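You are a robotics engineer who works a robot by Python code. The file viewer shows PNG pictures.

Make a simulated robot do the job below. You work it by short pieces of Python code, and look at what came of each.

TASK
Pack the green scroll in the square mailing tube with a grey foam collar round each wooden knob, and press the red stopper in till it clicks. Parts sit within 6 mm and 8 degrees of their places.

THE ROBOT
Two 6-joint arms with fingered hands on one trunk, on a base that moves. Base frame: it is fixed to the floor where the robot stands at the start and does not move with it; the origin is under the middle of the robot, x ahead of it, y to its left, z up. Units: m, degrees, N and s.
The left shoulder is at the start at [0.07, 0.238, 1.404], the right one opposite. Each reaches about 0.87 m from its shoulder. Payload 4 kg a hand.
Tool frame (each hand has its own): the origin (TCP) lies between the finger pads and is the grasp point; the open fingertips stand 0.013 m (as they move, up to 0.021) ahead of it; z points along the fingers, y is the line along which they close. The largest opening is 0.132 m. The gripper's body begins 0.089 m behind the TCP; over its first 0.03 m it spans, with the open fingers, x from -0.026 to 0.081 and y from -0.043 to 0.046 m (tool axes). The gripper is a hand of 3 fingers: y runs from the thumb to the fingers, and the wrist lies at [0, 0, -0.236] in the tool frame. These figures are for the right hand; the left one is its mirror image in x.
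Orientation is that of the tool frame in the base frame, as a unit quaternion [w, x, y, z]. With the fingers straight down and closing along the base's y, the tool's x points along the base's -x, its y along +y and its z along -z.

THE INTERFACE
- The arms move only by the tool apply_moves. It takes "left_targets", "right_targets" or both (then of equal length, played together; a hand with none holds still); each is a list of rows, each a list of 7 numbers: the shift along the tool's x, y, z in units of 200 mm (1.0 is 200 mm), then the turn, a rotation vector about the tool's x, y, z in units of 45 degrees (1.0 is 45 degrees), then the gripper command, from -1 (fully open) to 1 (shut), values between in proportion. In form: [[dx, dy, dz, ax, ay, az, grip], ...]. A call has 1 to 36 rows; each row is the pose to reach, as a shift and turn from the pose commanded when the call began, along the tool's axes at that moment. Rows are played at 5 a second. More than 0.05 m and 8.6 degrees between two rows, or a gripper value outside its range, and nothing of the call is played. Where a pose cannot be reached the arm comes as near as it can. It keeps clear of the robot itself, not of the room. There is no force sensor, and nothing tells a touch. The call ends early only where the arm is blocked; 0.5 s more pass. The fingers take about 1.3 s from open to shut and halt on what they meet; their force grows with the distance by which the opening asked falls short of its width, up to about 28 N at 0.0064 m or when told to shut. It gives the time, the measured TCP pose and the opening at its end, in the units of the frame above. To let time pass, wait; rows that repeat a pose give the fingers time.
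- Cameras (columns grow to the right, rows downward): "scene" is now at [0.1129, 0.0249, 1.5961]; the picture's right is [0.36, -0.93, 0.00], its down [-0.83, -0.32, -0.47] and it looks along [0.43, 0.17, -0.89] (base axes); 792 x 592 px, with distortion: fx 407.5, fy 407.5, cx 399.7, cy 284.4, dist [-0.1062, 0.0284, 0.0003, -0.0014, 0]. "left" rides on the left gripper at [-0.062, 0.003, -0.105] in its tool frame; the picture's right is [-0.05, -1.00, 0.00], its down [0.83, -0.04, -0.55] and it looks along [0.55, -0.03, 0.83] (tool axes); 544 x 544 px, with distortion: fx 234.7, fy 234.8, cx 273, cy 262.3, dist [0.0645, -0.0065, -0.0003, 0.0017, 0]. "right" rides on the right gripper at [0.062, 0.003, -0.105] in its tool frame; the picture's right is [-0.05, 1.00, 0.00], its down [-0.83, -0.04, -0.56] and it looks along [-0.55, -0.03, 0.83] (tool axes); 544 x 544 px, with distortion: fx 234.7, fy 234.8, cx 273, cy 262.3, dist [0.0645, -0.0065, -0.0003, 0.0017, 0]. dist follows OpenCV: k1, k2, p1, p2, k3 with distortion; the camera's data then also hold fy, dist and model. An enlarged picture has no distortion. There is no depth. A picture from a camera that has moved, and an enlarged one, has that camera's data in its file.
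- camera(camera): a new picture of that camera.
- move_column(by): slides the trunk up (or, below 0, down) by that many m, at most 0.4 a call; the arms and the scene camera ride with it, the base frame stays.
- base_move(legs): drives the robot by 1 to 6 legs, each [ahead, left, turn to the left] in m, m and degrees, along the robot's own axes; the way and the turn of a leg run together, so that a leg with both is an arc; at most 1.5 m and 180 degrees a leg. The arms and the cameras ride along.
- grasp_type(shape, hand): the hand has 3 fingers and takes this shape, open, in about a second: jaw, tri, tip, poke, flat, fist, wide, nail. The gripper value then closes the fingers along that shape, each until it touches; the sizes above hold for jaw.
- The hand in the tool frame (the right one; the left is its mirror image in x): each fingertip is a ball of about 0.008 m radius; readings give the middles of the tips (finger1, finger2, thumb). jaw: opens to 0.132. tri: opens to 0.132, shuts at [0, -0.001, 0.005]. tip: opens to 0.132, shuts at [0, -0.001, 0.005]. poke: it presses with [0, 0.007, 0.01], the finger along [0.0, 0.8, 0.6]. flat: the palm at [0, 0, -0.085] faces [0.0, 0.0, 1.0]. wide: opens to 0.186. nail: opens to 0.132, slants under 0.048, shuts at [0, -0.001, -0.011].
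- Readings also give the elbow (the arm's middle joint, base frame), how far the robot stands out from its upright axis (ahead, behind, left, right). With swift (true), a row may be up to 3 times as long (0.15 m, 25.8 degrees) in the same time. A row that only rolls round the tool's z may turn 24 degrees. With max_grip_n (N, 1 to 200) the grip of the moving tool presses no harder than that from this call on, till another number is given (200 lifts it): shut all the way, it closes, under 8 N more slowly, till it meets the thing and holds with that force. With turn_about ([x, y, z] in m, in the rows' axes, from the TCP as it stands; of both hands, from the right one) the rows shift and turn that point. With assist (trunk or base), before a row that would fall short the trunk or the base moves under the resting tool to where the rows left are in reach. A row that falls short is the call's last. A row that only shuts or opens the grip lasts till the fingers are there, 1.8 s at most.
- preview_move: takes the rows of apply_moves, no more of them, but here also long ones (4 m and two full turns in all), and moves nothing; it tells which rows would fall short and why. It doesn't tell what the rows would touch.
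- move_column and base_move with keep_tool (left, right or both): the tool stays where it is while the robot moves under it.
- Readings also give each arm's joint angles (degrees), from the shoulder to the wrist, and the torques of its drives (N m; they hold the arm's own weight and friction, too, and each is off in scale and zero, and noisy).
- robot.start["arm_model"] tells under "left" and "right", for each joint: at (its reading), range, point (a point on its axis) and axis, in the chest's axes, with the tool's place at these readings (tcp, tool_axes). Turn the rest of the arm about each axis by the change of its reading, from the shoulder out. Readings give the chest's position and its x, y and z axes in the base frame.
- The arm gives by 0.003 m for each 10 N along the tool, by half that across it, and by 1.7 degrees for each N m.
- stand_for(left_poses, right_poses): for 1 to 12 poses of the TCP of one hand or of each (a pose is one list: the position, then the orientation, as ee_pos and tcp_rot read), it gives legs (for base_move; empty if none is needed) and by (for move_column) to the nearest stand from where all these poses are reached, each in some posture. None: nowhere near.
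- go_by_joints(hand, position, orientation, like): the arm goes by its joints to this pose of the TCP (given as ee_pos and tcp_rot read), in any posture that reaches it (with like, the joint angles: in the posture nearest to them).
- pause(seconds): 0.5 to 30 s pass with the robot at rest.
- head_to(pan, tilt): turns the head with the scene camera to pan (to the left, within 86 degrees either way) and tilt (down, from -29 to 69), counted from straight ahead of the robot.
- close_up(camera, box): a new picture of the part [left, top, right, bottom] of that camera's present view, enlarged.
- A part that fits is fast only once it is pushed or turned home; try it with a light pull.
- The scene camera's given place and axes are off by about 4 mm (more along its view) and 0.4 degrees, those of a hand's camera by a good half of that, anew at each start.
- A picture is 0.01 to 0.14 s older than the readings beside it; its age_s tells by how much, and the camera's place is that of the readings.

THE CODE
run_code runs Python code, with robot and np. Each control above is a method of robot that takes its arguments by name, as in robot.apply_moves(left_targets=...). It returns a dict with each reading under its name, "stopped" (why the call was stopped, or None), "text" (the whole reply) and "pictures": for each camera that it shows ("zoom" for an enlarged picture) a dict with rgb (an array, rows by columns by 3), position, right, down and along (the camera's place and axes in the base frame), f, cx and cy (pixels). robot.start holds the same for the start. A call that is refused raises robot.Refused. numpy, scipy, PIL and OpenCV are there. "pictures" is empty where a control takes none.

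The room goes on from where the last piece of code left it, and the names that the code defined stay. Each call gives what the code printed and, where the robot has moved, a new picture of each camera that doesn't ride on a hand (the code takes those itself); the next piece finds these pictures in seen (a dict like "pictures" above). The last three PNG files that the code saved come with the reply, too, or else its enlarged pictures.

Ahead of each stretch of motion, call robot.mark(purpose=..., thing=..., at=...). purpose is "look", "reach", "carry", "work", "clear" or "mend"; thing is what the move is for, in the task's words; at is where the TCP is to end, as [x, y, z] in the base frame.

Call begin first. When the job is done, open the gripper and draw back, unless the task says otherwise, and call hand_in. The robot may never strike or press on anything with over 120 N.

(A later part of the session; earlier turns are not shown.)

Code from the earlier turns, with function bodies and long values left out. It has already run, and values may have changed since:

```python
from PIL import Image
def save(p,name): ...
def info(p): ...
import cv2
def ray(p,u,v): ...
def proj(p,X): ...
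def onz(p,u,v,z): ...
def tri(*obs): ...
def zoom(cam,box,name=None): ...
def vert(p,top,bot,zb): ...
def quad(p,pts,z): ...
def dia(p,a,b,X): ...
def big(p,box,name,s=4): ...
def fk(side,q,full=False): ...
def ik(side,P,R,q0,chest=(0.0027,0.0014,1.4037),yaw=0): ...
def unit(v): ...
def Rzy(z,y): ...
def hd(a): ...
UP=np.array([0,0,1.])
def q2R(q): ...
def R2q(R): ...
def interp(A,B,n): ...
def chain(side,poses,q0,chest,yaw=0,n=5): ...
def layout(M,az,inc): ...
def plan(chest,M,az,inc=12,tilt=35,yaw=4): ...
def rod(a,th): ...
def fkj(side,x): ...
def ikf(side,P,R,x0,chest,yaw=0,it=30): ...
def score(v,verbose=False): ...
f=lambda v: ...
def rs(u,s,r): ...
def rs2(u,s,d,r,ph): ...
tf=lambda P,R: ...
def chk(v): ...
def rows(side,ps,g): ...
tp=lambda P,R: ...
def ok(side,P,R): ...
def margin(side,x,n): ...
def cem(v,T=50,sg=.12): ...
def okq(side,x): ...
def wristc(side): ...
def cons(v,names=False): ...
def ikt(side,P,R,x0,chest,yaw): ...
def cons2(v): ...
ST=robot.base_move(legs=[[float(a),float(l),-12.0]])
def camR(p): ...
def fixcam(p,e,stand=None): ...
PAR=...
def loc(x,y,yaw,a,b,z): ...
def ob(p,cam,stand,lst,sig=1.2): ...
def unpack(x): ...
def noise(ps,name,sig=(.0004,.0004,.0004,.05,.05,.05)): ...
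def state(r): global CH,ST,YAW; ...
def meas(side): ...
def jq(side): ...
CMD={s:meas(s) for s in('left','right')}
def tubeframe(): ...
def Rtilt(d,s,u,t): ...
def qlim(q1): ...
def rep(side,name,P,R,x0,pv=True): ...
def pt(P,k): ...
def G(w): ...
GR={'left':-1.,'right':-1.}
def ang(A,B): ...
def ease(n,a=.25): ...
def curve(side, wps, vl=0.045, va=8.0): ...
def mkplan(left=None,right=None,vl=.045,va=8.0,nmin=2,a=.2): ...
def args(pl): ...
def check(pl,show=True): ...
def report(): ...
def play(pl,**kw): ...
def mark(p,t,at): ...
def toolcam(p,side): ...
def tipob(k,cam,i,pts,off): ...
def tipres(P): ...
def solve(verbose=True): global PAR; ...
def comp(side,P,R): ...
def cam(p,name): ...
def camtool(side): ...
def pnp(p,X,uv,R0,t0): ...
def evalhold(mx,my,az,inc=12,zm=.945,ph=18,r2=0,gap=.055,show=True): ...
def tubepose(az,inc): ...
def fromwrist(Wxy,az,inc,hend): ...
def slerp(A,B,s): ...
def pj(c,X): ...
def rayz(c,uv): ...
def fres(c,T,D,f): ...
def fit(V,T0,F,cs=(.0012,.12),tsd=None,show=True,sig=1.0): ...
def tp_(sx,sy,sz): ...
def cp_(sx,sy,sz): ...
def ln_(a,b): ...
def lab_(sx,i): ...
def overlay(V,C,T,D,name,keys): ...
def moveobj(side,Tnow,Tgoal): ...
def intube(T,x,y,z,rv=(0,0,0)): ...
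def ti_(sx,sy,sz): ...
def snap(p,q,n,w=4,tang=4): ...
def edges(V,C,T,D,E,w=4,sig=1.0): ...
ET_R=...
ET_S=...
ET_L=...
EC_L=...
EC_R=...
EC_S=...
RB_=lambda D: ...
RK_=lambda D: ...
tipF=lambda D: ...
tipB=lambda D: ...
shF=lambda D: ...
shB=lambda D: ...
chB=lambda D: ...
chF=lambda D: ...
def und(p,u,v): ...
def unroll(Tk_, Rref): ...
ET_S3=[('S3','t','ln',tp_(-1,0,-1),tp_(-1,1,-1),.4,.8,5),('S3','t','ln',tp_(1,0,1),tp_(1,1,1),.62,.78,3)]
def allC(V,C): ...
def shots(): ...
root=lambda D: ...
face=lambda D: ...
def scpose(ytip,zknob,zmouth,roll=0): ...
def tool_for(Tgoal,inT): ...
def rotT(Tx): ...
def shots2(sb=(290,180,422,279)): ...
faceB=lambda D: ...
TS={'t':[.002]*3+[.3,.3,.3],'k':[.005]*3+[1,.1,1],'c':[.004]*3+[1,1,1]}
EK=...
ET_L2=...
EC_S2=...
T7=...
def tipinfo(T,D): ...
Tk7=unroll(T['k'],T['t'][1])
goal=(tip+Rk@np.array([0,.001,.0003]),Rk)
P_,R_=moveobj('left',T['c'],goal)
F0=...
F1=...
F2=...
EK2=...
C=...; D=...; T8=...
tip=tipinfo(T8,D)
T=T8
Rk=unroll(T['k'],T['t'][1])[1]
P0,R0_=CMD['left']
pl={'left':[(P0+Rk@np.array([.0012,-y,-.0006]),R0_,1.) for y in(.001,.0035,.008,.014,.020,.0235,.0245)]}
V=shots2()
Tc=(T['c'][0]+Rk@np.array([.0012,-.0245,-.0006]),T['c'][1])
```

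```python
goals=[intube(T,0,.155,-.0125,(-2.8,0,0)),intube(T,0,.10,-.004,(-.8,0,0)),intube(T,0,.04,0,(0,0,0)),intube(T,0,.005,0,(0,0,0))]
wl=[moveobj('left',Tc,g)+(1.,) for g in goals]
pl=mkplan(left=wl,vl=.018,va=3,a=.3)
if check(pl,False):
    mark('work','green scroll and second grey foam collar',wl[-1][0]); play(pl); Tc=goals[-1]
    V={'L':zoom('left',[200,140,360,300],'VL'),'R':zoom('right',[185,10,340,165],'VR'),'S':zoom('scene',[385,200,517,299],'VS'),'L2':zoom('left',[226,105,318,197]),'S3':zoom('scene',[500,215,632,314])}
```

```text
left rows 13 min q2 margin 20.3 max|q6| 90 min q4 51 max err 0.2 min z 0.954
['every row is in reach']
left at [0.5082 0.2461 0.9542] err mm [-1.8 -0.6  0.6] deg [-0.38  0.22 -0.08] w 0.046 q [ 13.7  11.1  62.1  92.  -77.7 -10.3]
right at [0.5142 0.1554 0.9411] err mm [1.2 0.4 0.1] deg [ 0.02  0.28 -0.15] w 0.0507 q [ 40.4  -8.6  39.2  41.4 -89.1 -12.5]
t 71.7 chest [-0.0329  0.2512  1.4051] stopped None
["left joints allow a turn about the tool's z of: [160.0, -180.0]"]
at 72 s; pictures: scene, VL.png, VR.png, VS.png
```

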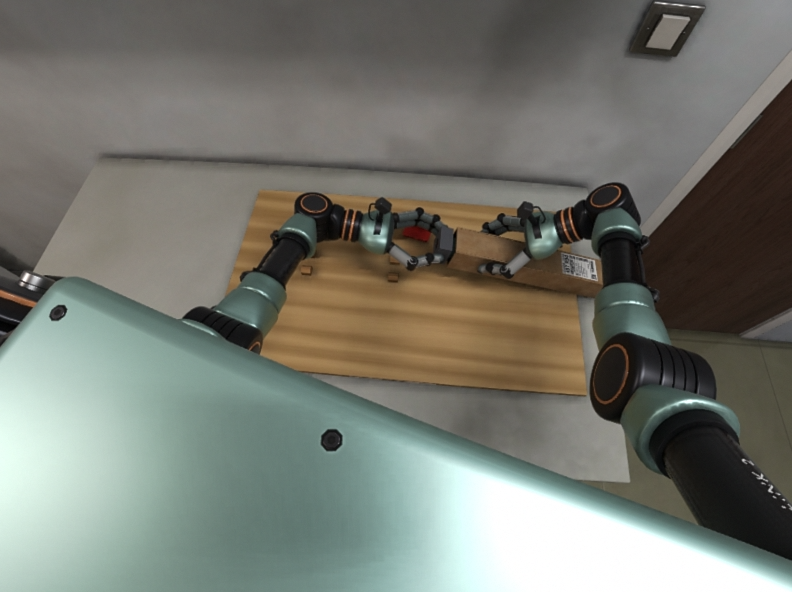

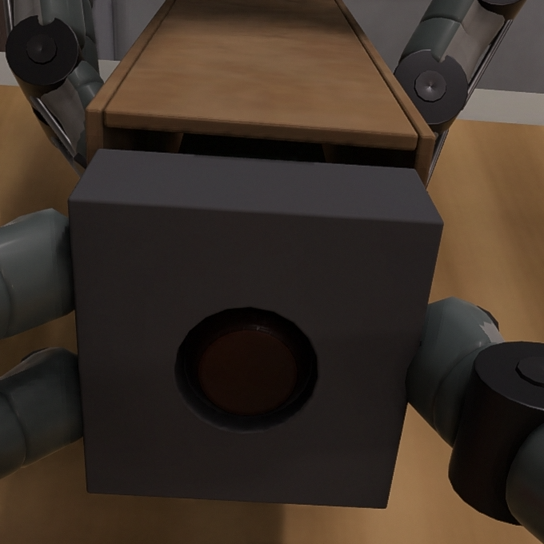

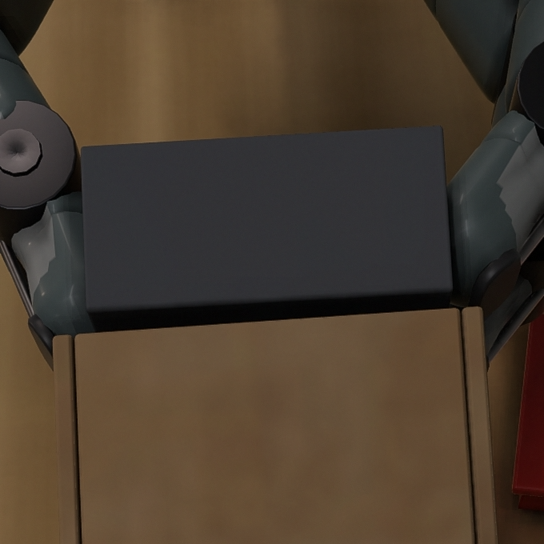

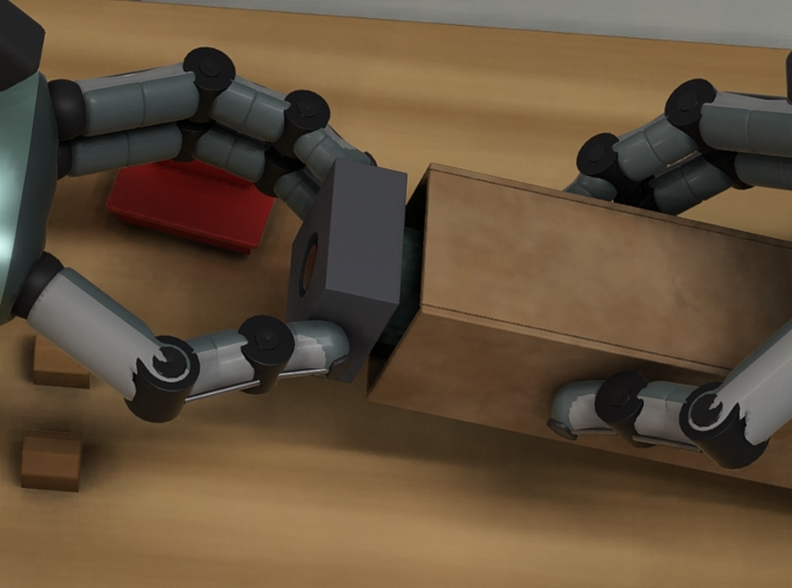

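```python
F0=[('pt','L','t',tp_(1,0,1),(87,108),2),('pt','L','t',tp_(-1,0,1),(435,131),2),('pt','L','c',cp_(1,1,1),(68,200),2),('pt','L','c',cp_(-1,1,1),(443,223),2),('pt','L','c',cp_(1,1,-1),(87,492),2),('pt','L','c',cp_(-1,1,-1),(388,508),2),('pt','L','c',cp_(1,0,1),(97,149),2),('pt','L','c',cp_(-1,0,1),(414,168),2),
 ('pt','R','t',tp_(-1,0,1),(53,336),2),('pt','R','t',tp_(1,0,1),(483,307),2),('pt','R','c',cp_(-1,1,1),(81,146),2),('pt','R','c',cp_(1,1,1),(443,126),2),('pt','R','c',cp_(-1,0,1),(87,310),2),('pt','R','c',cp_(1,0,1),(453,291),2),
 ('pt','S','t',tp_(1,0,1),(430,164),2),('pt','S','t',tp_(-1,0,1),(420,311),2),('pt','S','t',tp_(-1,0,-1),(368,399),2),('pt','S','c',cp_(1,0,1),(407,173),2),('pt','S','c',cp_(-1,0,1),(399,303),2),('pt','S','c',cp_(1,1,1),(335,160),2),('pt','S','c',cp_(-1,1,1),(325,290),2),('pt','S','c',cp_(-1,0,-1),(352,382),2)]
TS={'t':[.002]*3+[.3,.5,.3],'c':[.004]*3+[1.5,1.5,1.5]}
T9,D,C=fit(V,{'t':T['t'],'c':Tc},F0,tsd=TS,show=False)
for w_ in(5,3):
    F=edges(V,allC(V,C),T9,D,ET_R+ET_S+ET_S3+ET_L+EC_L+EC_R+EC_S,w=w_)
    T9,D,C=fit(V,T9,F,tsd=TS,show=w_==3)
```

```text
rms 0.58 bad [('S', 't', (np.float64(412.1), np.float64(319.7)), [-2.3]), ('L', 't', (np.float64(435.2), np.float64(151.7)), [2.3])]
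{'TW': 56.87, 'TL': 370.6, 'CS': 50.2, 'CT': 24.06, 'WT': 2.19} {'L': array([ 0.03,  0.44, -2.58, -0.01, -0.1 , -0.06]), 'R': array([-0.16,  0.73, -0.02, -0.16, -0.02,  0.07]), 'S': array([ 0.84,  0.18,  0.6 , -0.02,  0.05,  0.1 ])}
tube [0.5091 0.2182 0.9473] az 92.67 inc 11.42 roll -0.38
c in tube frame (side,out,up mm; deg) [ 0.12  5.69 -0.53 -0.04  0.54 -0.19] +- [0.1  0.13 0.16 0.16 0.2  0.16]
at 72 s; pictures: none, as the robot has not moved
```

```python
T=T9
gs=[moveobj('left',T['c'],intube(T,.0002,y,.0001)) for y in(.0042,.0015,-.002,-.006,-.009,-.0102)]
mark('work','second grey foam collar',gs[-1][0]); play({'left':[(p,r,1.) for p,r in gs]})
V={'L':zoom('left',[200,140,360,300],'VL'),'R':zoom('right',[185,10,340,165],'VR'),'S':zoom('scene',[385,200,517,299],'VS')}
```

```text
left at [0.509  0.2305 0.9533] err mm [-1.7 -0.6  2.2] deg [-0.03  0.17 -0.29] w 0.046 q [ 14.2   9.2  62.   89.9 -76.7 -10.6]
right at [0.5143 0.1553 0.9412] err mm [1.3 0.3 0.2] deg [ 0.02  0.28 -0.15] w 0.0507 q [ 40.4  -8.6  39.2  41.4 -89.1 -12.5]
t 73.2 chest [-0.0329  0.2512  1.4051] stopped None
["left joints allow a turn about the tool's z of: [160.0, -180.0]"]
at 73 s; pictures: scene, VL.png, VR.png, VS.png
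```

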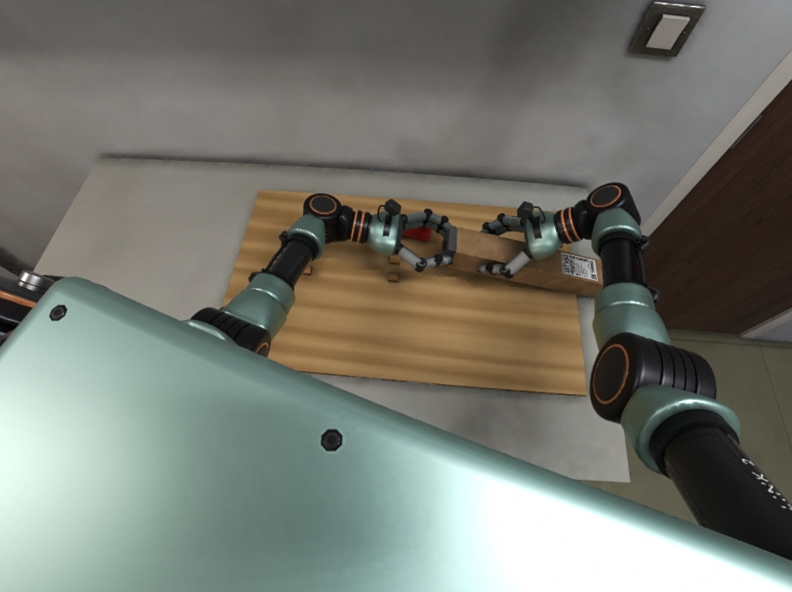

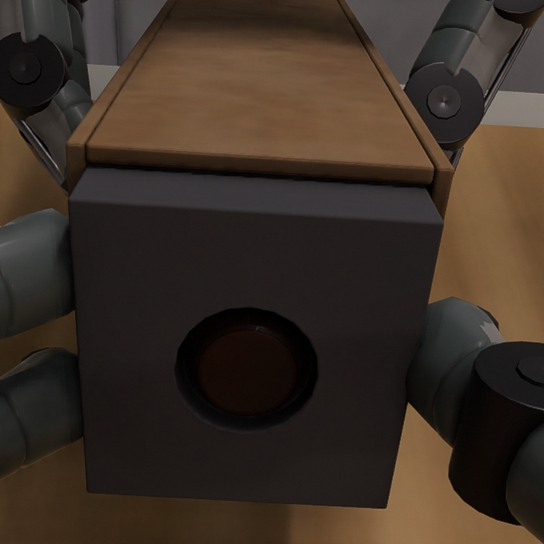

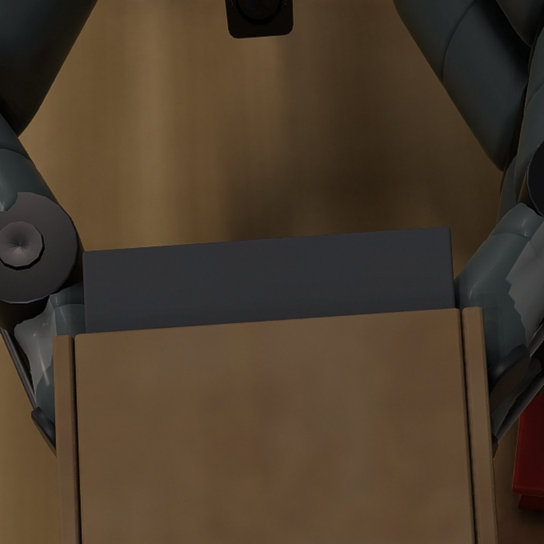

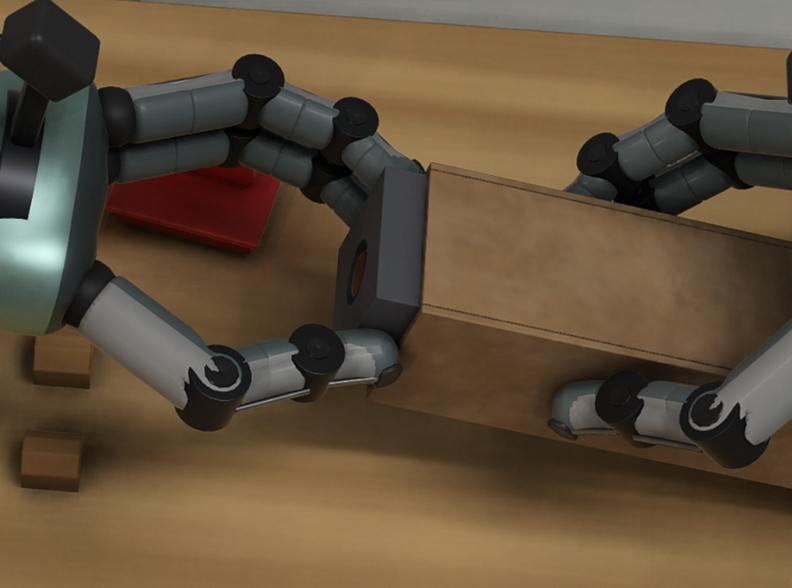

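```python
P0,R0_=CMD['left']; dT=T['t'][1][:,1]; Pin=P0
pl={'left':[(P0,R0_,G(.062)),(P0+dT*.006,R0_,G(.062)),(P0+dT*.016,R0_,G(.062)),(P0+dT*.021,R0_,G(.062)),(P0+dT*.021,R0_,G(.003))]}
mark('reach','second grey foam collar',P0+dT*.021); play(pl,max_grip_n=200); print(ST['left_fingertips'])
V={'L':zoom('left',[180,130,380,330],'VL'),'R':zoom('right',[185,0,340,155],'VR'),'S':zoom('scene',[385,200,517,299],'VS')}
```

```text
left at [0.507  0.2505 0.9574] err mm [-2.7 -1.1  2.1] deg [-0.03  0.17 -0.29] w 0.0031 q [ 13.2  11.6  63.5  92.1 -77.7 -10.1]
right at [0.5142 0.1555 0.9409] err mm [ 1.2  0.5 -0.1] deg [ 0.02  0.28 -0.15] w 0.0507 q [ 40.4  -8.6  39.2  41.4 -89.  -12.5]
t 78.0 chest [-0.0329  0.2513  1.4051] stopped None
["left joints allow a turn about the tool's z of: [160.0, -180.0]"]
[[-0.0118, 0.0082, 0.0055], [0.0126, 0.0084, 0.0056], [0.0002, -0.0085, 0.0027]]
at 78 s; pictures: scene, VL.png, VR.png, VS.png
```

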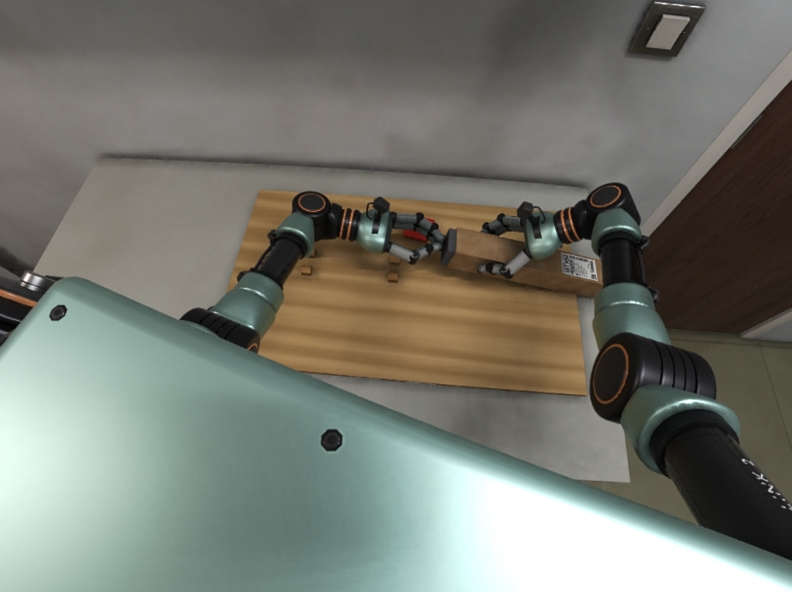

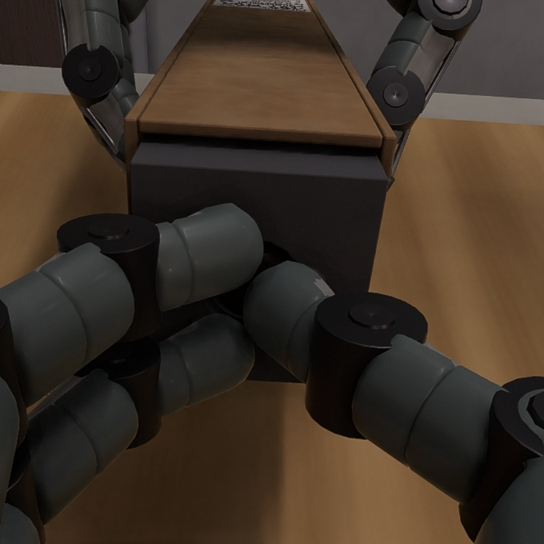

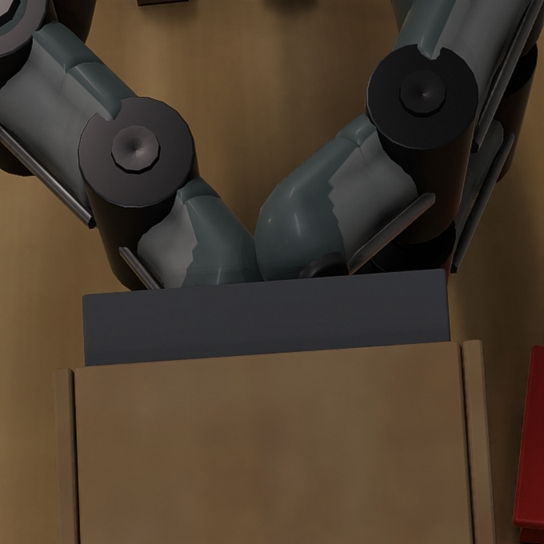

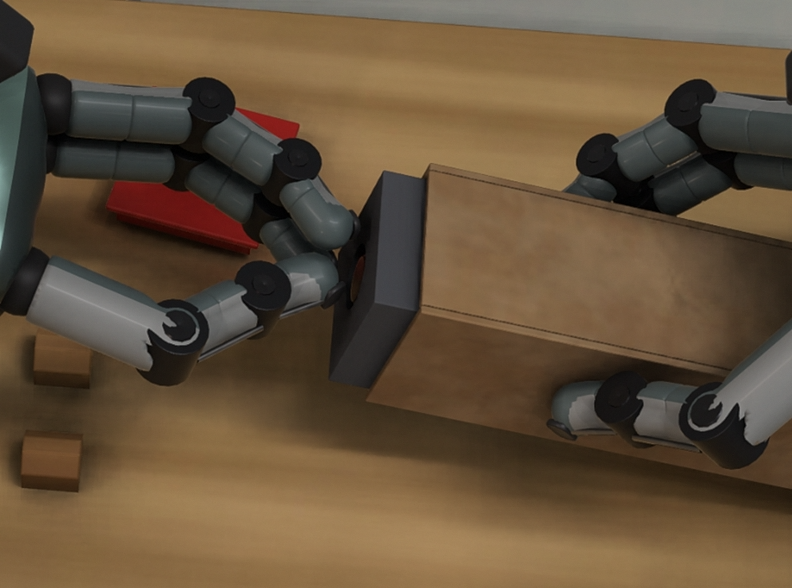

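```python
cR=cam(V['R'],'eR');cS=cam(V['S'],'eS');cL=cam(V['L'],'eL'); Pt,Rt_=T['t']
for n,o in(('thumb joint',((cR,135,150),(cS,261,282),(cL,372,314))),('finger joint',((cR,422,94),(cS,298,157),(cL,112,233))),('collar corner',((cR,83,294),(cS,374,302),(cL,386,180))),('collar corner',((cR,444,269),(cS,384,171),(cL,131,163)))):
    X,e=tri(*o); print(n,np.round(Rt_.T@(X-Pt)*1000,1),e)
Pm,Rm=meas('left'); print('tcp',np.round(Rt_.T@(Pm-Pt)*1000,1),[np.round(Rt_.T@(Pm+Rm@np.array(t)-Pt)*1000,1) for t in ST['left_fingertips']])
```

```text
thumb joint [-18.9  47.9  12.7] [0.0006, 0.0009, 0.0009]
finger joint [23.5 42.8 22.3] [0.0004, 0.0003, 0.0006]
collar corner [-24.7  14.8  23.9] [0.0003, 0.0005, 0.0007]
collar corner [24.7 14.8 24.1] [0.0004, 0.0003, 0.0003]
tcp [-0.6 33.7  3.5] [array([ 7.8, 28.2, 15.2]), array([ 7.7, 28.3, -9.2]), array([-9.1, 30.9,  3.4])]
at 78 s; pictures: none, as the robot has not moved
```

```python
P0,R0_=CMD['left']
pl=mkplan(left=[(P0+Rt_@np.array([-.0015,-.0325,-.0015]),R0_,GR['left'])],vl=.0075,nmin=5,a=.3)
mark('work','second grey foam collar',pl['left'][-1][0]); play(pl); print(ST['left_fingertips'],ST['left_joint torques'],ST['right_joint torques'])
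V={'L':zoom('left',[180,130,380,330],'VL'),'R':zoom('right',[185,0,340,155],'VR'),'S':zoom('scene',[385,200,517,299],'VS')}
```

```text
left at [0.5075 0.2192 0.9484] err mm [-2.2 -0.8  1. ] deg [-0.08  0.12 -0.35] w 0.0034 q [ 14.5   7.8  61.1  88.8 -76.1 -11.2]
right at [0.5145 0.1552 0.9411] err mm [1.5 0.2 0.1] deg [ 0.02  0.13 -0.22] w 0.0507 q [ 40.4  -8.6  39.1  41.4 -89.  -12.5]
t 79.7 chest [-0.0328  0.2513  1.4051] stopped None
["left joints allow a turn about the tool's z of: [160.0, -180.0]"]
[[-0.0125, 0.0095, 0.0045], [0.0119, 0.0086, 0.0051], [-0.0008, -0.0113, 0.0033]] [10.81, 0.32, 0.04, 5.7, 0.95, -0.22, 0.05] [15.26, -3.34, -0.4, 5.85, 1.16, -0.43, 0.09]
at 80 s; pictures: scene, VL.png, VR.png, VS.png
```

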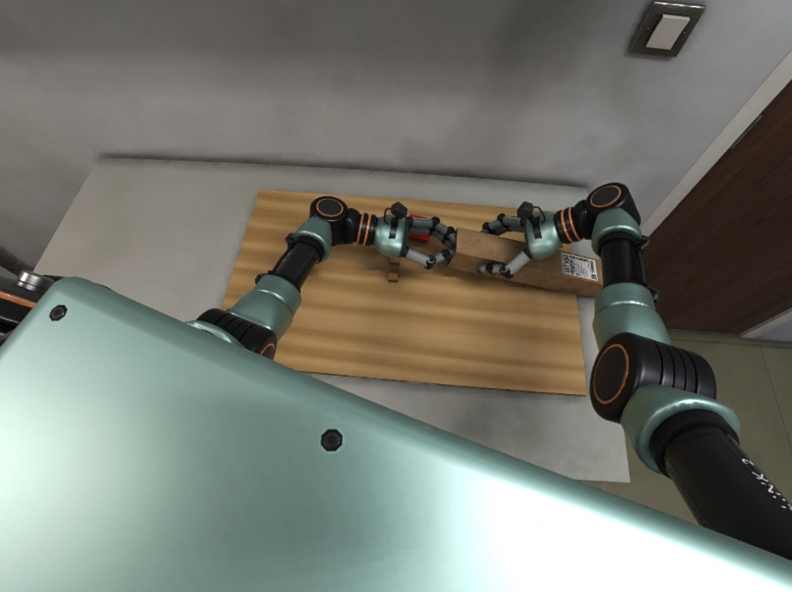

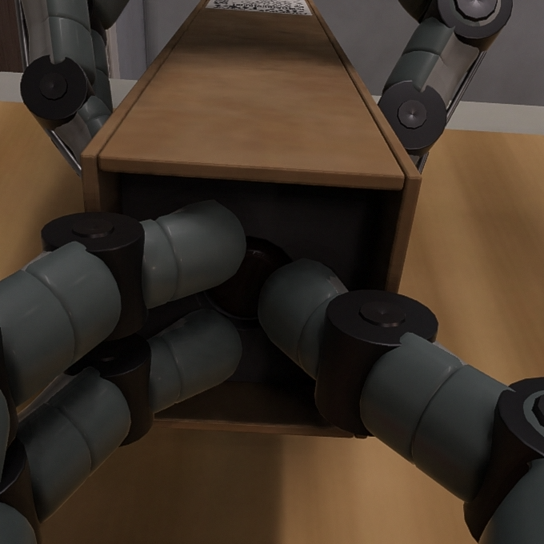

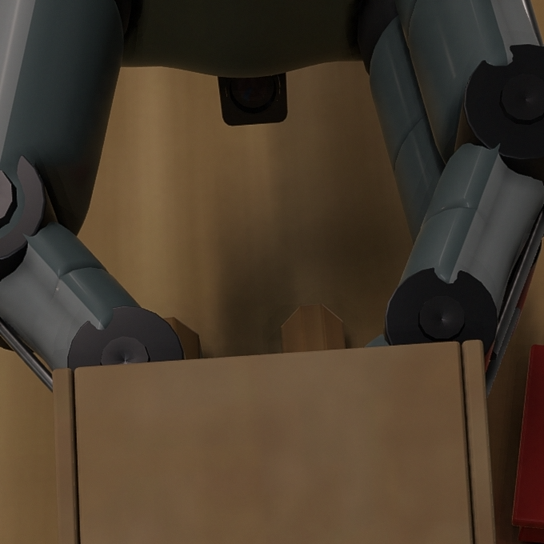

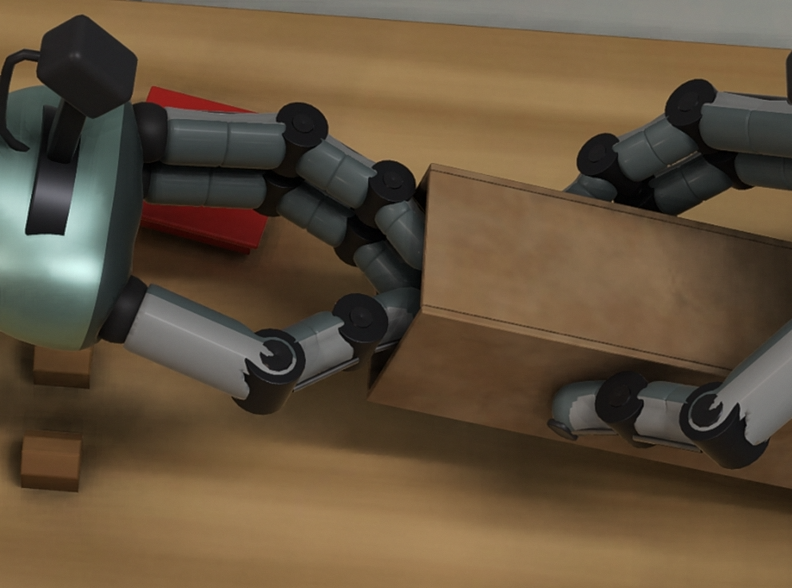

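```python
cL=cam(V['L'],'eL')
def onplane(c,uv,P,n): o,r=ray(c,*uv); return o+r*((P-o)@n)/(r@n)
p=zoom('left',[230,215,322,307]); im=np.clip(p['rgb']*2.2,0,255).astype(np.uint8); Image.fromarray(im).resize((1088,1088),Image.BICUBIC).save('b.png'); Pz=p
for uv in((255,385),(255,421)): print(np.round(Rt_.T@(onplane(cL,uv,Pt-Rt_[:,2]*.026,Rt_[:,2])-Pt)*1000,1))
```

```text
[ -3.8 -16.  -26. ]
[ -3.9  -3.1 -26. ]
at 80 s; pictures: b.png
```

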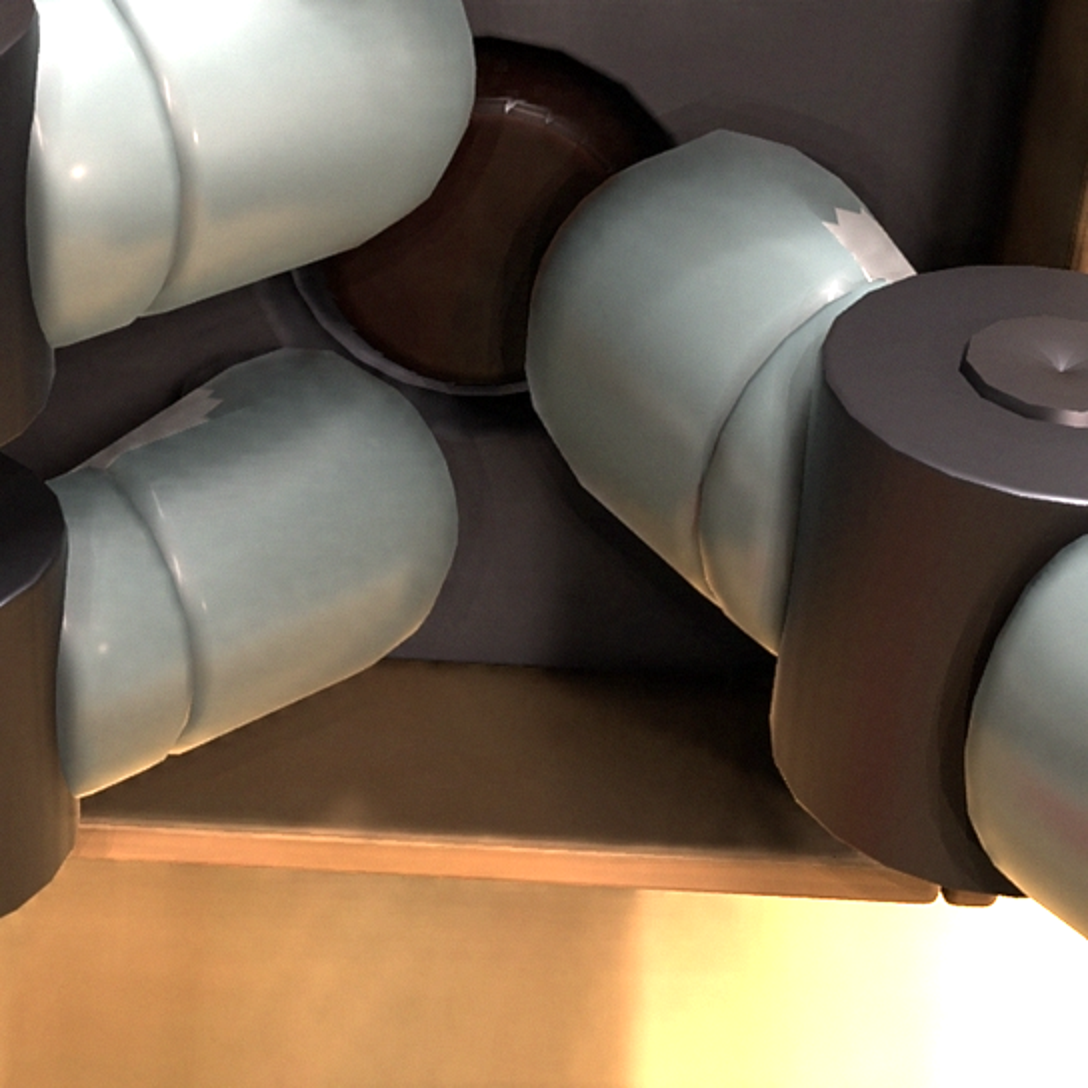

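```python
x,y,w,_,_=PAR['st']; Rst=Rzy(-UP,hd(w)); Pst=np.array([x,y,.93])
P0,R0_=CMD['left']
wl=[(P0+dT*.035,R0_,GR['left']),(np.array([.555,.295,.962]),slerp(R0_,Rst,.55),G(.03)),(Pst+[.0015,.001,-.001],Rst,G(.046))]
pl=mkplan(left=wl,vl=.022,va=7.8,a=.2)
if check(pl):
    mark('reach','red stopper',Pst); play(pl)
    V={'L':zoom('left',[182,130,362,310],'VL'),'S':zoom('scene',[365,185,497,284],'VS')}
```

```text
l [0.509 0.224 0.948] [ 15.   8.  60.  89. -76. -12.   0.  17.]
l [0.508 0.238 0.951] [ 14.  10.  61.  91. -77. -12.   0.  19.]
l [0.509 0.259 0.955] [ 13.  12.  63.  93. -78. -11.   0.  22.]
l [0.517 0.275 0.958] [ 13.  14.  68.  85. -79.  -5.   0.  23.]
l [0.525 0.283 0.96 ] [ 15.  15.  72.  76. -80.   1.   0.  24.]
l [0.534 0.289 0.961] [ 17.  14.  75.  67. -83.   6.   0.  23.]
l [0.543 0.293 0.962] [ 20.  12.  76.  57. -87.   9.   0.  22.]
l [0.552 0.295 0.962] [ 22.  10.  77.  46. -91.  10.   0.  20.]
l [0.561 0.295 0.961] [ 26.   6.  76.  35. -95.  11.   0.  17.]
l [0.571 0.295 0.956] [ 29.   2.  73.  24. -97.  10.   0.  15.]
l [0.581 0.295 0.948] [ 32.  -1.  68.  13. -97.   8.   0.  12.]
l [0.591 0.294 0.938] [ 36.  -4.  61.   3. -95.   7.   0.  10.]
l [0.597 0.293 0.931] [ 39.  -6.  55.  -3. -94.   8.   0.   9.]
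l [0.599 0.293 0.929] [ 40.  -7.  53.  -5. -93.   8.   0.   9.]
['every row is in reach']
left at [0.5963 0.292  0.93  ] err mm [-2.7 -1.1  1. ] deg [-0.07  0.09 -0.  ] w 0.0433 q [ 39.   -7.1  54.8  -5.5 -93.8   7.7]
right at [0.5142 0.155  0.9409] err mm [ 1.2  0.  -0.1] deg [ 0.02  0.13 -0.22] w 0.0507 q [ 40.2  -8.6  39.5  41.3 -89.2 -12.4]
t 82.9 chest [-0.0334  0.2494  1.4038] stopped None
["left joints allow a turn about the tool's z of: [180.0, -160.0]"]
at 83 s; pictures: scene, VL.png, VS.png
```

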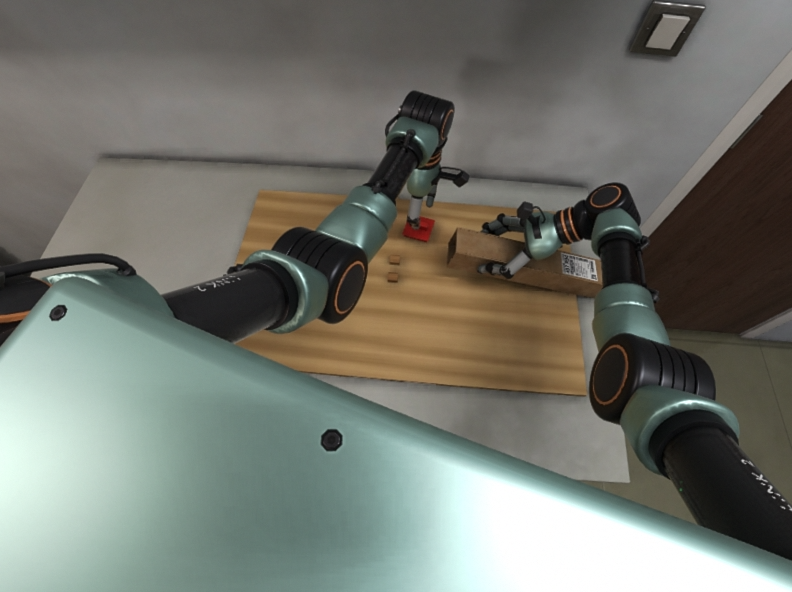

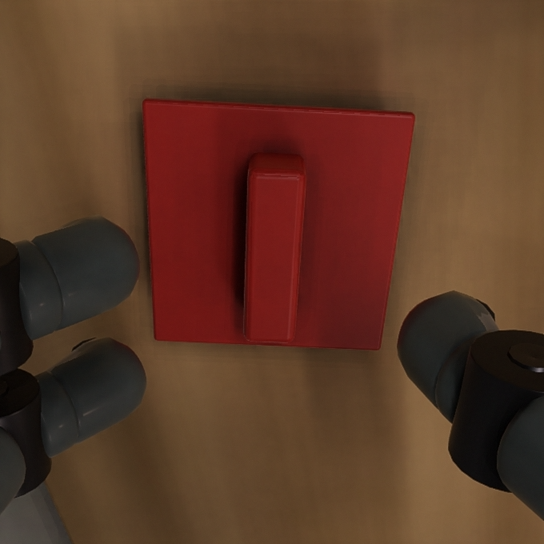

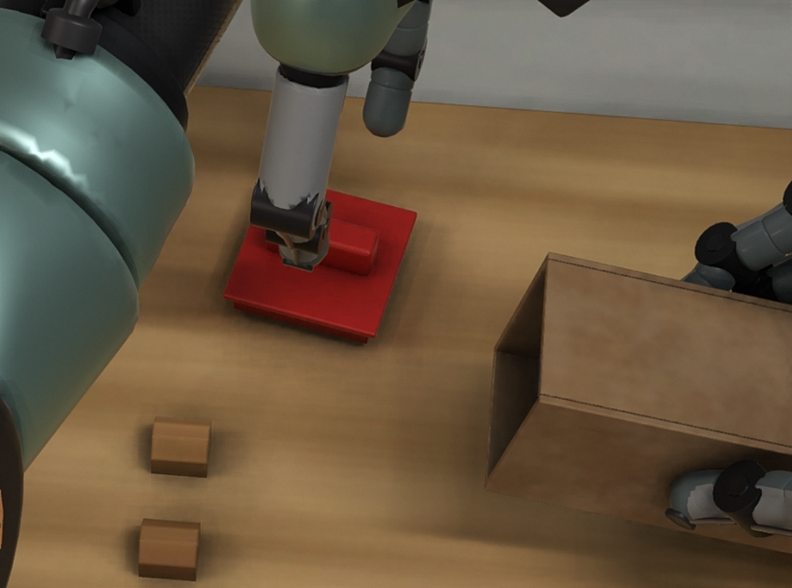

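```python
cL=cam(V['L'],'eL'); cS=cam(V['S'],'eS')
for a_,b_ in(((414,113),(377,333)),((381,350),(223,294)),((143,99),(417,212))): print(tri((cL,*a_),(cS,*b_)))
for z in(.8725,.874): print(z,quad(cL,[(414,113),(381,350),(153,341),(143,99)],z))
print('handle',quad(cL,[(306,173),(296,343),(244,341),(249,171)],.888))
cen,ed,an=quad(cL,[(414,113),(381,350),(153,341),(143,99)],.873); w=np.mean([an[0]-90,an[1],an[2]+90,an[3]-180]); print(cen,w)
```

```text
(array([0.5635, 0.2674, 0.8777]), [0.0002, 0.0002])
(array([0.5713, 0.3246, 0.8769]), [0.0004, 0.0004])
(array([0.6189, 0.2595, 0.878 ]), [0.0002, 0.0002])
0.8725 (array([0.5955, 0.2935, 0.8725]), array([0.0585, 0.0589, 0.0585, 0.0578]), array([ 82.2583,  -8.3405, -98.8314, 171.6182]))
0.874 (array([0.5954, 0.2929, 0.874 ]), array([0.058 , 0.0583, 0.058 , 0.0572]), array([ 82.2583,  -8.3405, -98.8314, 171.6182]))
handle (array([0.5954, 0.2934, 0.888 ]), array([0.0394, 0.0121, 0.0393, 0.0115]), array([ 82.4782,  -8.263 , -98.3528, 172.3791]))
[0.5955 0.2933 0.873 ] -8.323834862851804
at 83 s; pictures: none, as the robot has not moved
```

```python
print('handle',vert(cL,(277,173),(277,154),.876))
cen,ed,an=quad(cL,[(414,113),(381,350),(153,341),(143,99)],.876); print(cen,ed)
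Rst=Rzy(-UP,hd(w)); Pst=np.r_[cen[:2],.8912]+hd(w)*.0012
P_=Pst-np.array([-.002,-.0012,.0007])
pl=mkplan(left=[(P_,Rst,GR['left'])],vl=.011,nmin=5)
if check(pl,False):
    mark('reach','red stopper',Pst); play(pl)
    V={'L':zoom('left',[172,150,372,350],'VL'),'S':zoom('scene',[365,185,497,284],'VS')}
```

```text
handle (array([0.5927, 0.2735, 0.876 ]), array([0.5928, 0.2735, 0.8899]))
[0.5954 0.2922 0.876 ] [0.0572 0.0576 0.0573 0.0565]
left rows 5 min q2 margin 8.9 max|q6| 92 min q4 44 max err 0.2 min z 0.890
['every row is in reach']
left at [0.5963 0.2914 0.893 ] err mm [-2.2 -1.8  2.5] deg [-0.09 -0.07 -0.03] w 0.0433 q [ 39.7  -6.6  46.7  -5.  -86.4   8.2]
right at [0.5142 0.155  0.9409] err mm [ 1.2  0.  -0.1] deg [ 0.02  0.13 -0.22] w 0.0507 q [ 40.2  -8.6  39.5  41.3 -89.1 -12.4]
t 84.6 chest [-0.0334  0.2494  1.4038] stopped None
["left joints allow a turn about the tool's z of: [180.0, -160.0]"]
at 85 s; pictures: scene, VL.png, VS.png
```

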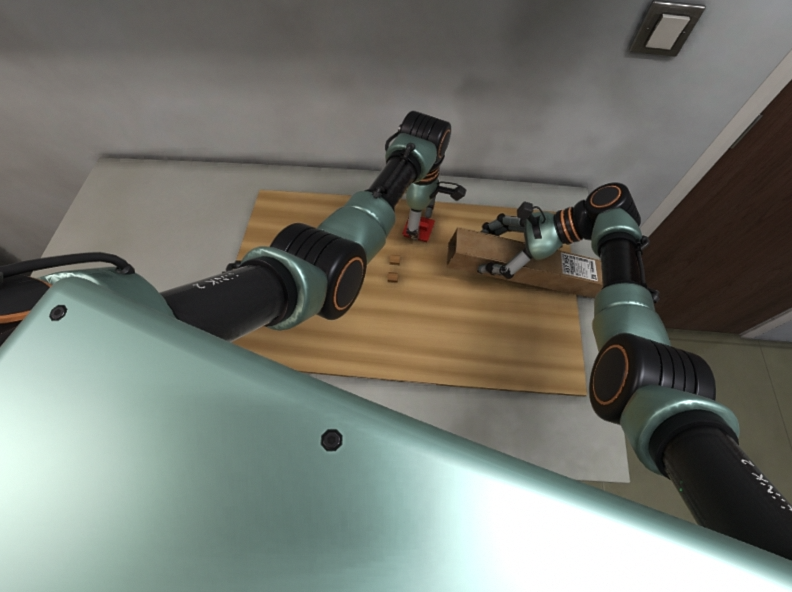

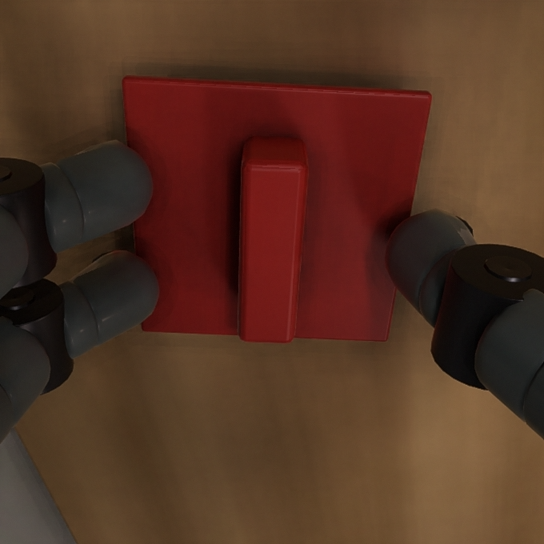

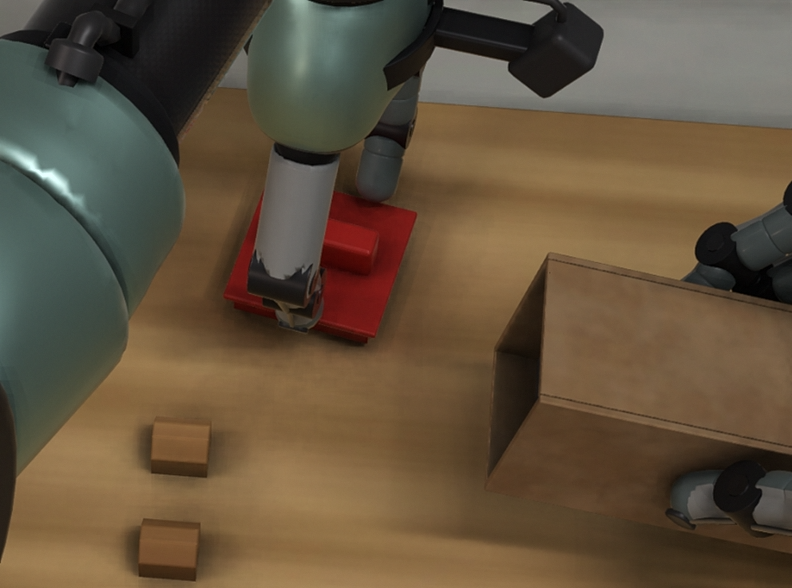

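```python
RcL=camR({'right':np.array([-.0515,-.9987,.001]),'down':np.array([.8305,-.0435,-.5553]),'along':np.array([.5547,-.028,.8316])})
def lefttool(p):
    q=dict(p); q.update(position=np.array([-.0625,.003,-.105]),right=RcL[:,0],down=RcL[:,1],along=RcL[:,2]); return fixcam(q,PAR['eL'])
h=.0286
t_,R_,r_=pnp(lefttool(V['L']),[[-h,h,0],[-h,-h,0],[h,-h,0],[h,h,0]],np.array([(122,78),(432,94),(388,341),(141,331)]),np.eye(3),np.array([0,0,.015]))
print('flange in tool',t_,np.degrees(cv2.Rodrigues(R_)[0].ravel()),np.round(r_,1))
P_=CMD['left'][0]-UP*np.clip(t_[2]-.0146,0,.003)
mark('reach','red stopper',P_); play({'left':[(P_,Rst,G(.03)),(P_,Rst,1.)]},max_grip_n=22); print(ST['left_fingertips'])
V={'L':zoom('left',[172,150,372,350],'VL'),'S':zoom('scene',[365,185,497,284],'VS')}
```

```text
flange in tool [ 0.001  -0.0007  0.0175] [ 0.2863  0.239  -0.0305] [-0.2 -0.1  0.2 -0.2 -0.8  0.2  0.8  0.2]
left at [0.5962 0.2908 0.89  ] err mm [-2.3 -2.4  2.4] deg [-0.09 -0.07 -0.03] w 0.0363 q [ 39.9  -6.6  45.8  -5.  -85.8   8.2]
right at [0.5138 0.155  0.9411] err mm [0.8 0.  0.1] deg [ 0.1   0.2  -0.19] w 0.0507 q [ 40.3  -8.6  39.3  41.3 -89.1 -12.5]
t 85.5 chest [-0.0345  0.2493  1.4054] stopped None
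["left joints allow a turn about the tool's z of: [180.0, -160.0]"]
[[-0.0121, 0.0272, 0.0056], [0.0115, 0.0264, 0.0061], [-0.0003, -0.0279, 0.0053]]
at 86 s; pictures: scene, VL.png, VS.png
```

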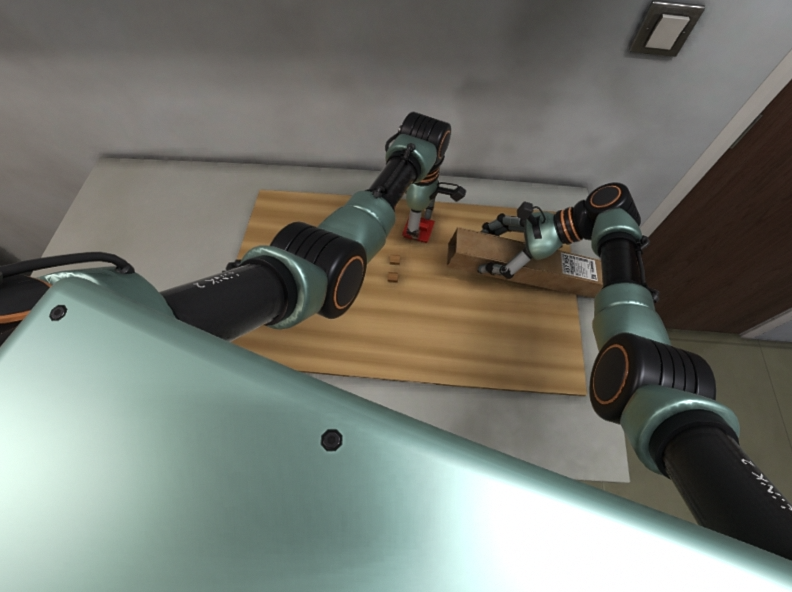

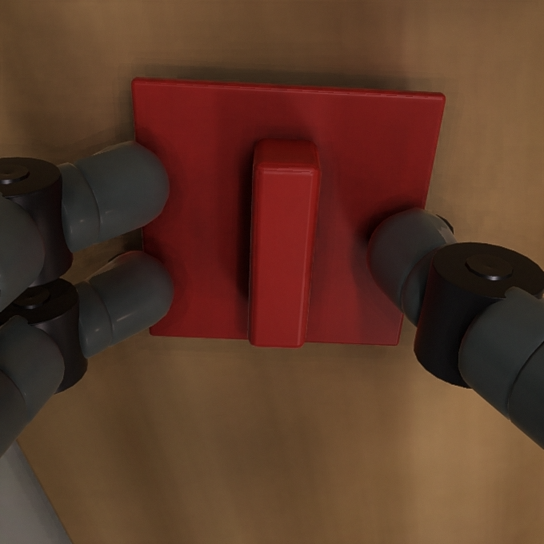

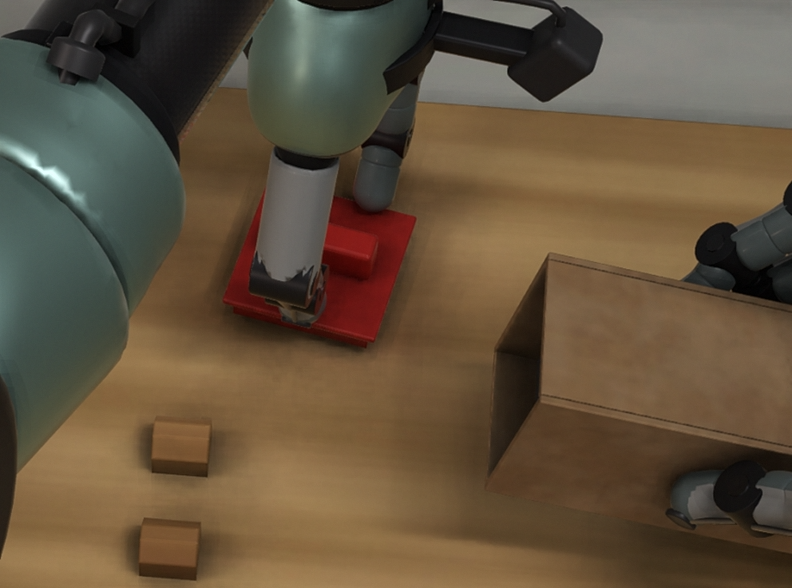

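```python
P_=CMD['left'][0]+UP*.0016-hd(w)*.001
mark('mend','red stopper',P_); play({'left':[(P_,Rst,G(.04)),(P_,Rst,G(.036)),(P_,Rst,1.)]},max_grip_n=22); print(ST['left_fingertips'])
V={'L':zoom('left',[172,150,372,350],'VL'),'S':zoom('scene',[365,185,497,284],'VS')}
```

```text
left at [0.5952 0.2923 0.8899] err mm [-2.4 -1.   0.7] deg [-0.09 -0.07 -0.03] w 0.0365 q [ 39.5  -6.6  46.7  -5.  -86.3   8.1]
right at [0.5143 0.1551 0.9409] err mm [ 1.3  0.1 -0.1] deg [ 0.05  0.24 -0.08] w 0.0507 q [ 40.2  -8.6  39.5  41.3 -89.1 -12.4]
t 86.5 chest [-0.0334  0.2494  1.4052] stopped None
["left joints allow a turn about the tool's z of: [180.0, -160.0]"]
[[-0.0125, 0.027, 0.0058], [0.0115, 0.0264, 0.0061], [-0.0003, -0.0279, 0.0053]]
at 87 s; pictures: scene, VL.png, VS.png
```

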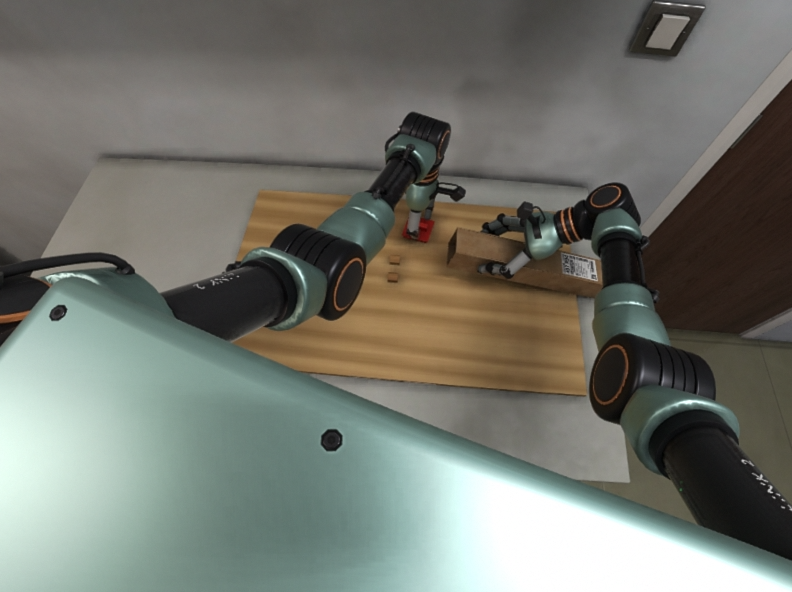

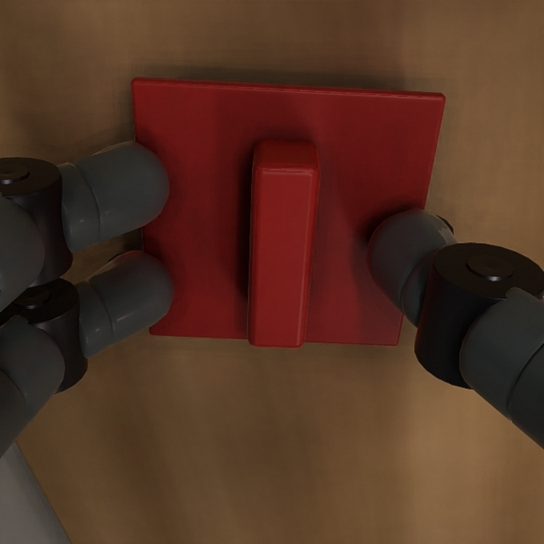

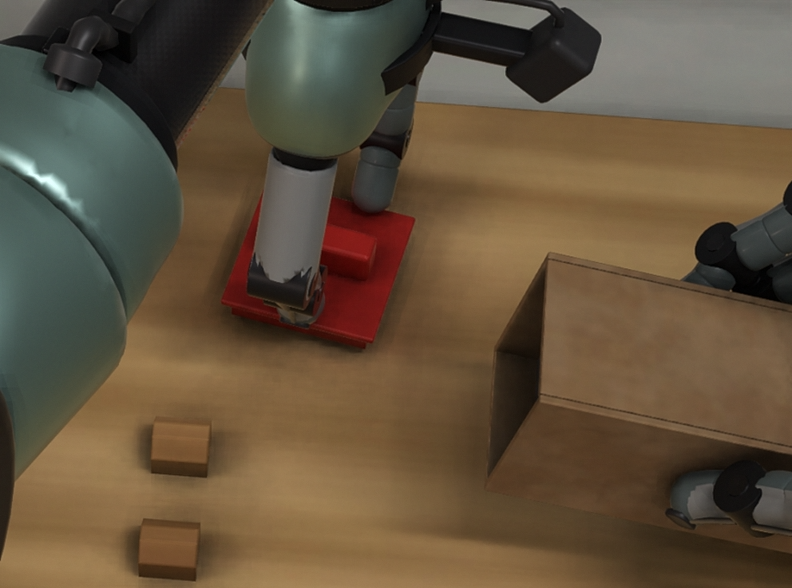

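```python
P0=CMD['left'][0]
pl={'left':[(P0-UP*.001,Rst,G(.046)),(P0-UP*.001,Rst,G(.047)+.0),(P0+UP*.003,Rst,G(.047)),(P0+UP*.003,Rst,G(.024))]}
pl['left']=[(P0,Rst,G(.047)),(P0+UP*.003,Rst,G(.047)),(P0+UP*.003,Rst,G(.024))]
mark('mend','red stopper',P0); play(pl); print(ST['left_fingertips'])
V={'L':zoom('left',[172,150,372,350],'VL'),'S':zoom('scene',[365,185,497,284],'VS')}
```

```text
left at [0.5971 0.2911 0.8946] err mm [-0.5 -2.2  2.4] deg [-0.09 -0.07 -0.03] w 0.0247 q [ 39.4  -6.6  47.6  -5.  -86.9   8.1]
right at [0.5143 0.155  0.9409] err mm [ 1.3  0.  -0.1] deg [ 0.05  0.24 -0.08] w 0.0507 q [ 40.2  -8.6  39.5  41.3 -89.1 -12.4]
t 88.8 chest [-0.0334  0.2494  1.4052] stopped None
["left joints allow a turn about the tool's z of: [180.0, -160.0]"]
[[-0.0115, 0.0187, 0.0047], [0.0123, 0.0191, 0.005], [0.0, -0.0202, 0.0027]]
at 89 s; pictures: scene, VL.png, VS.png
```

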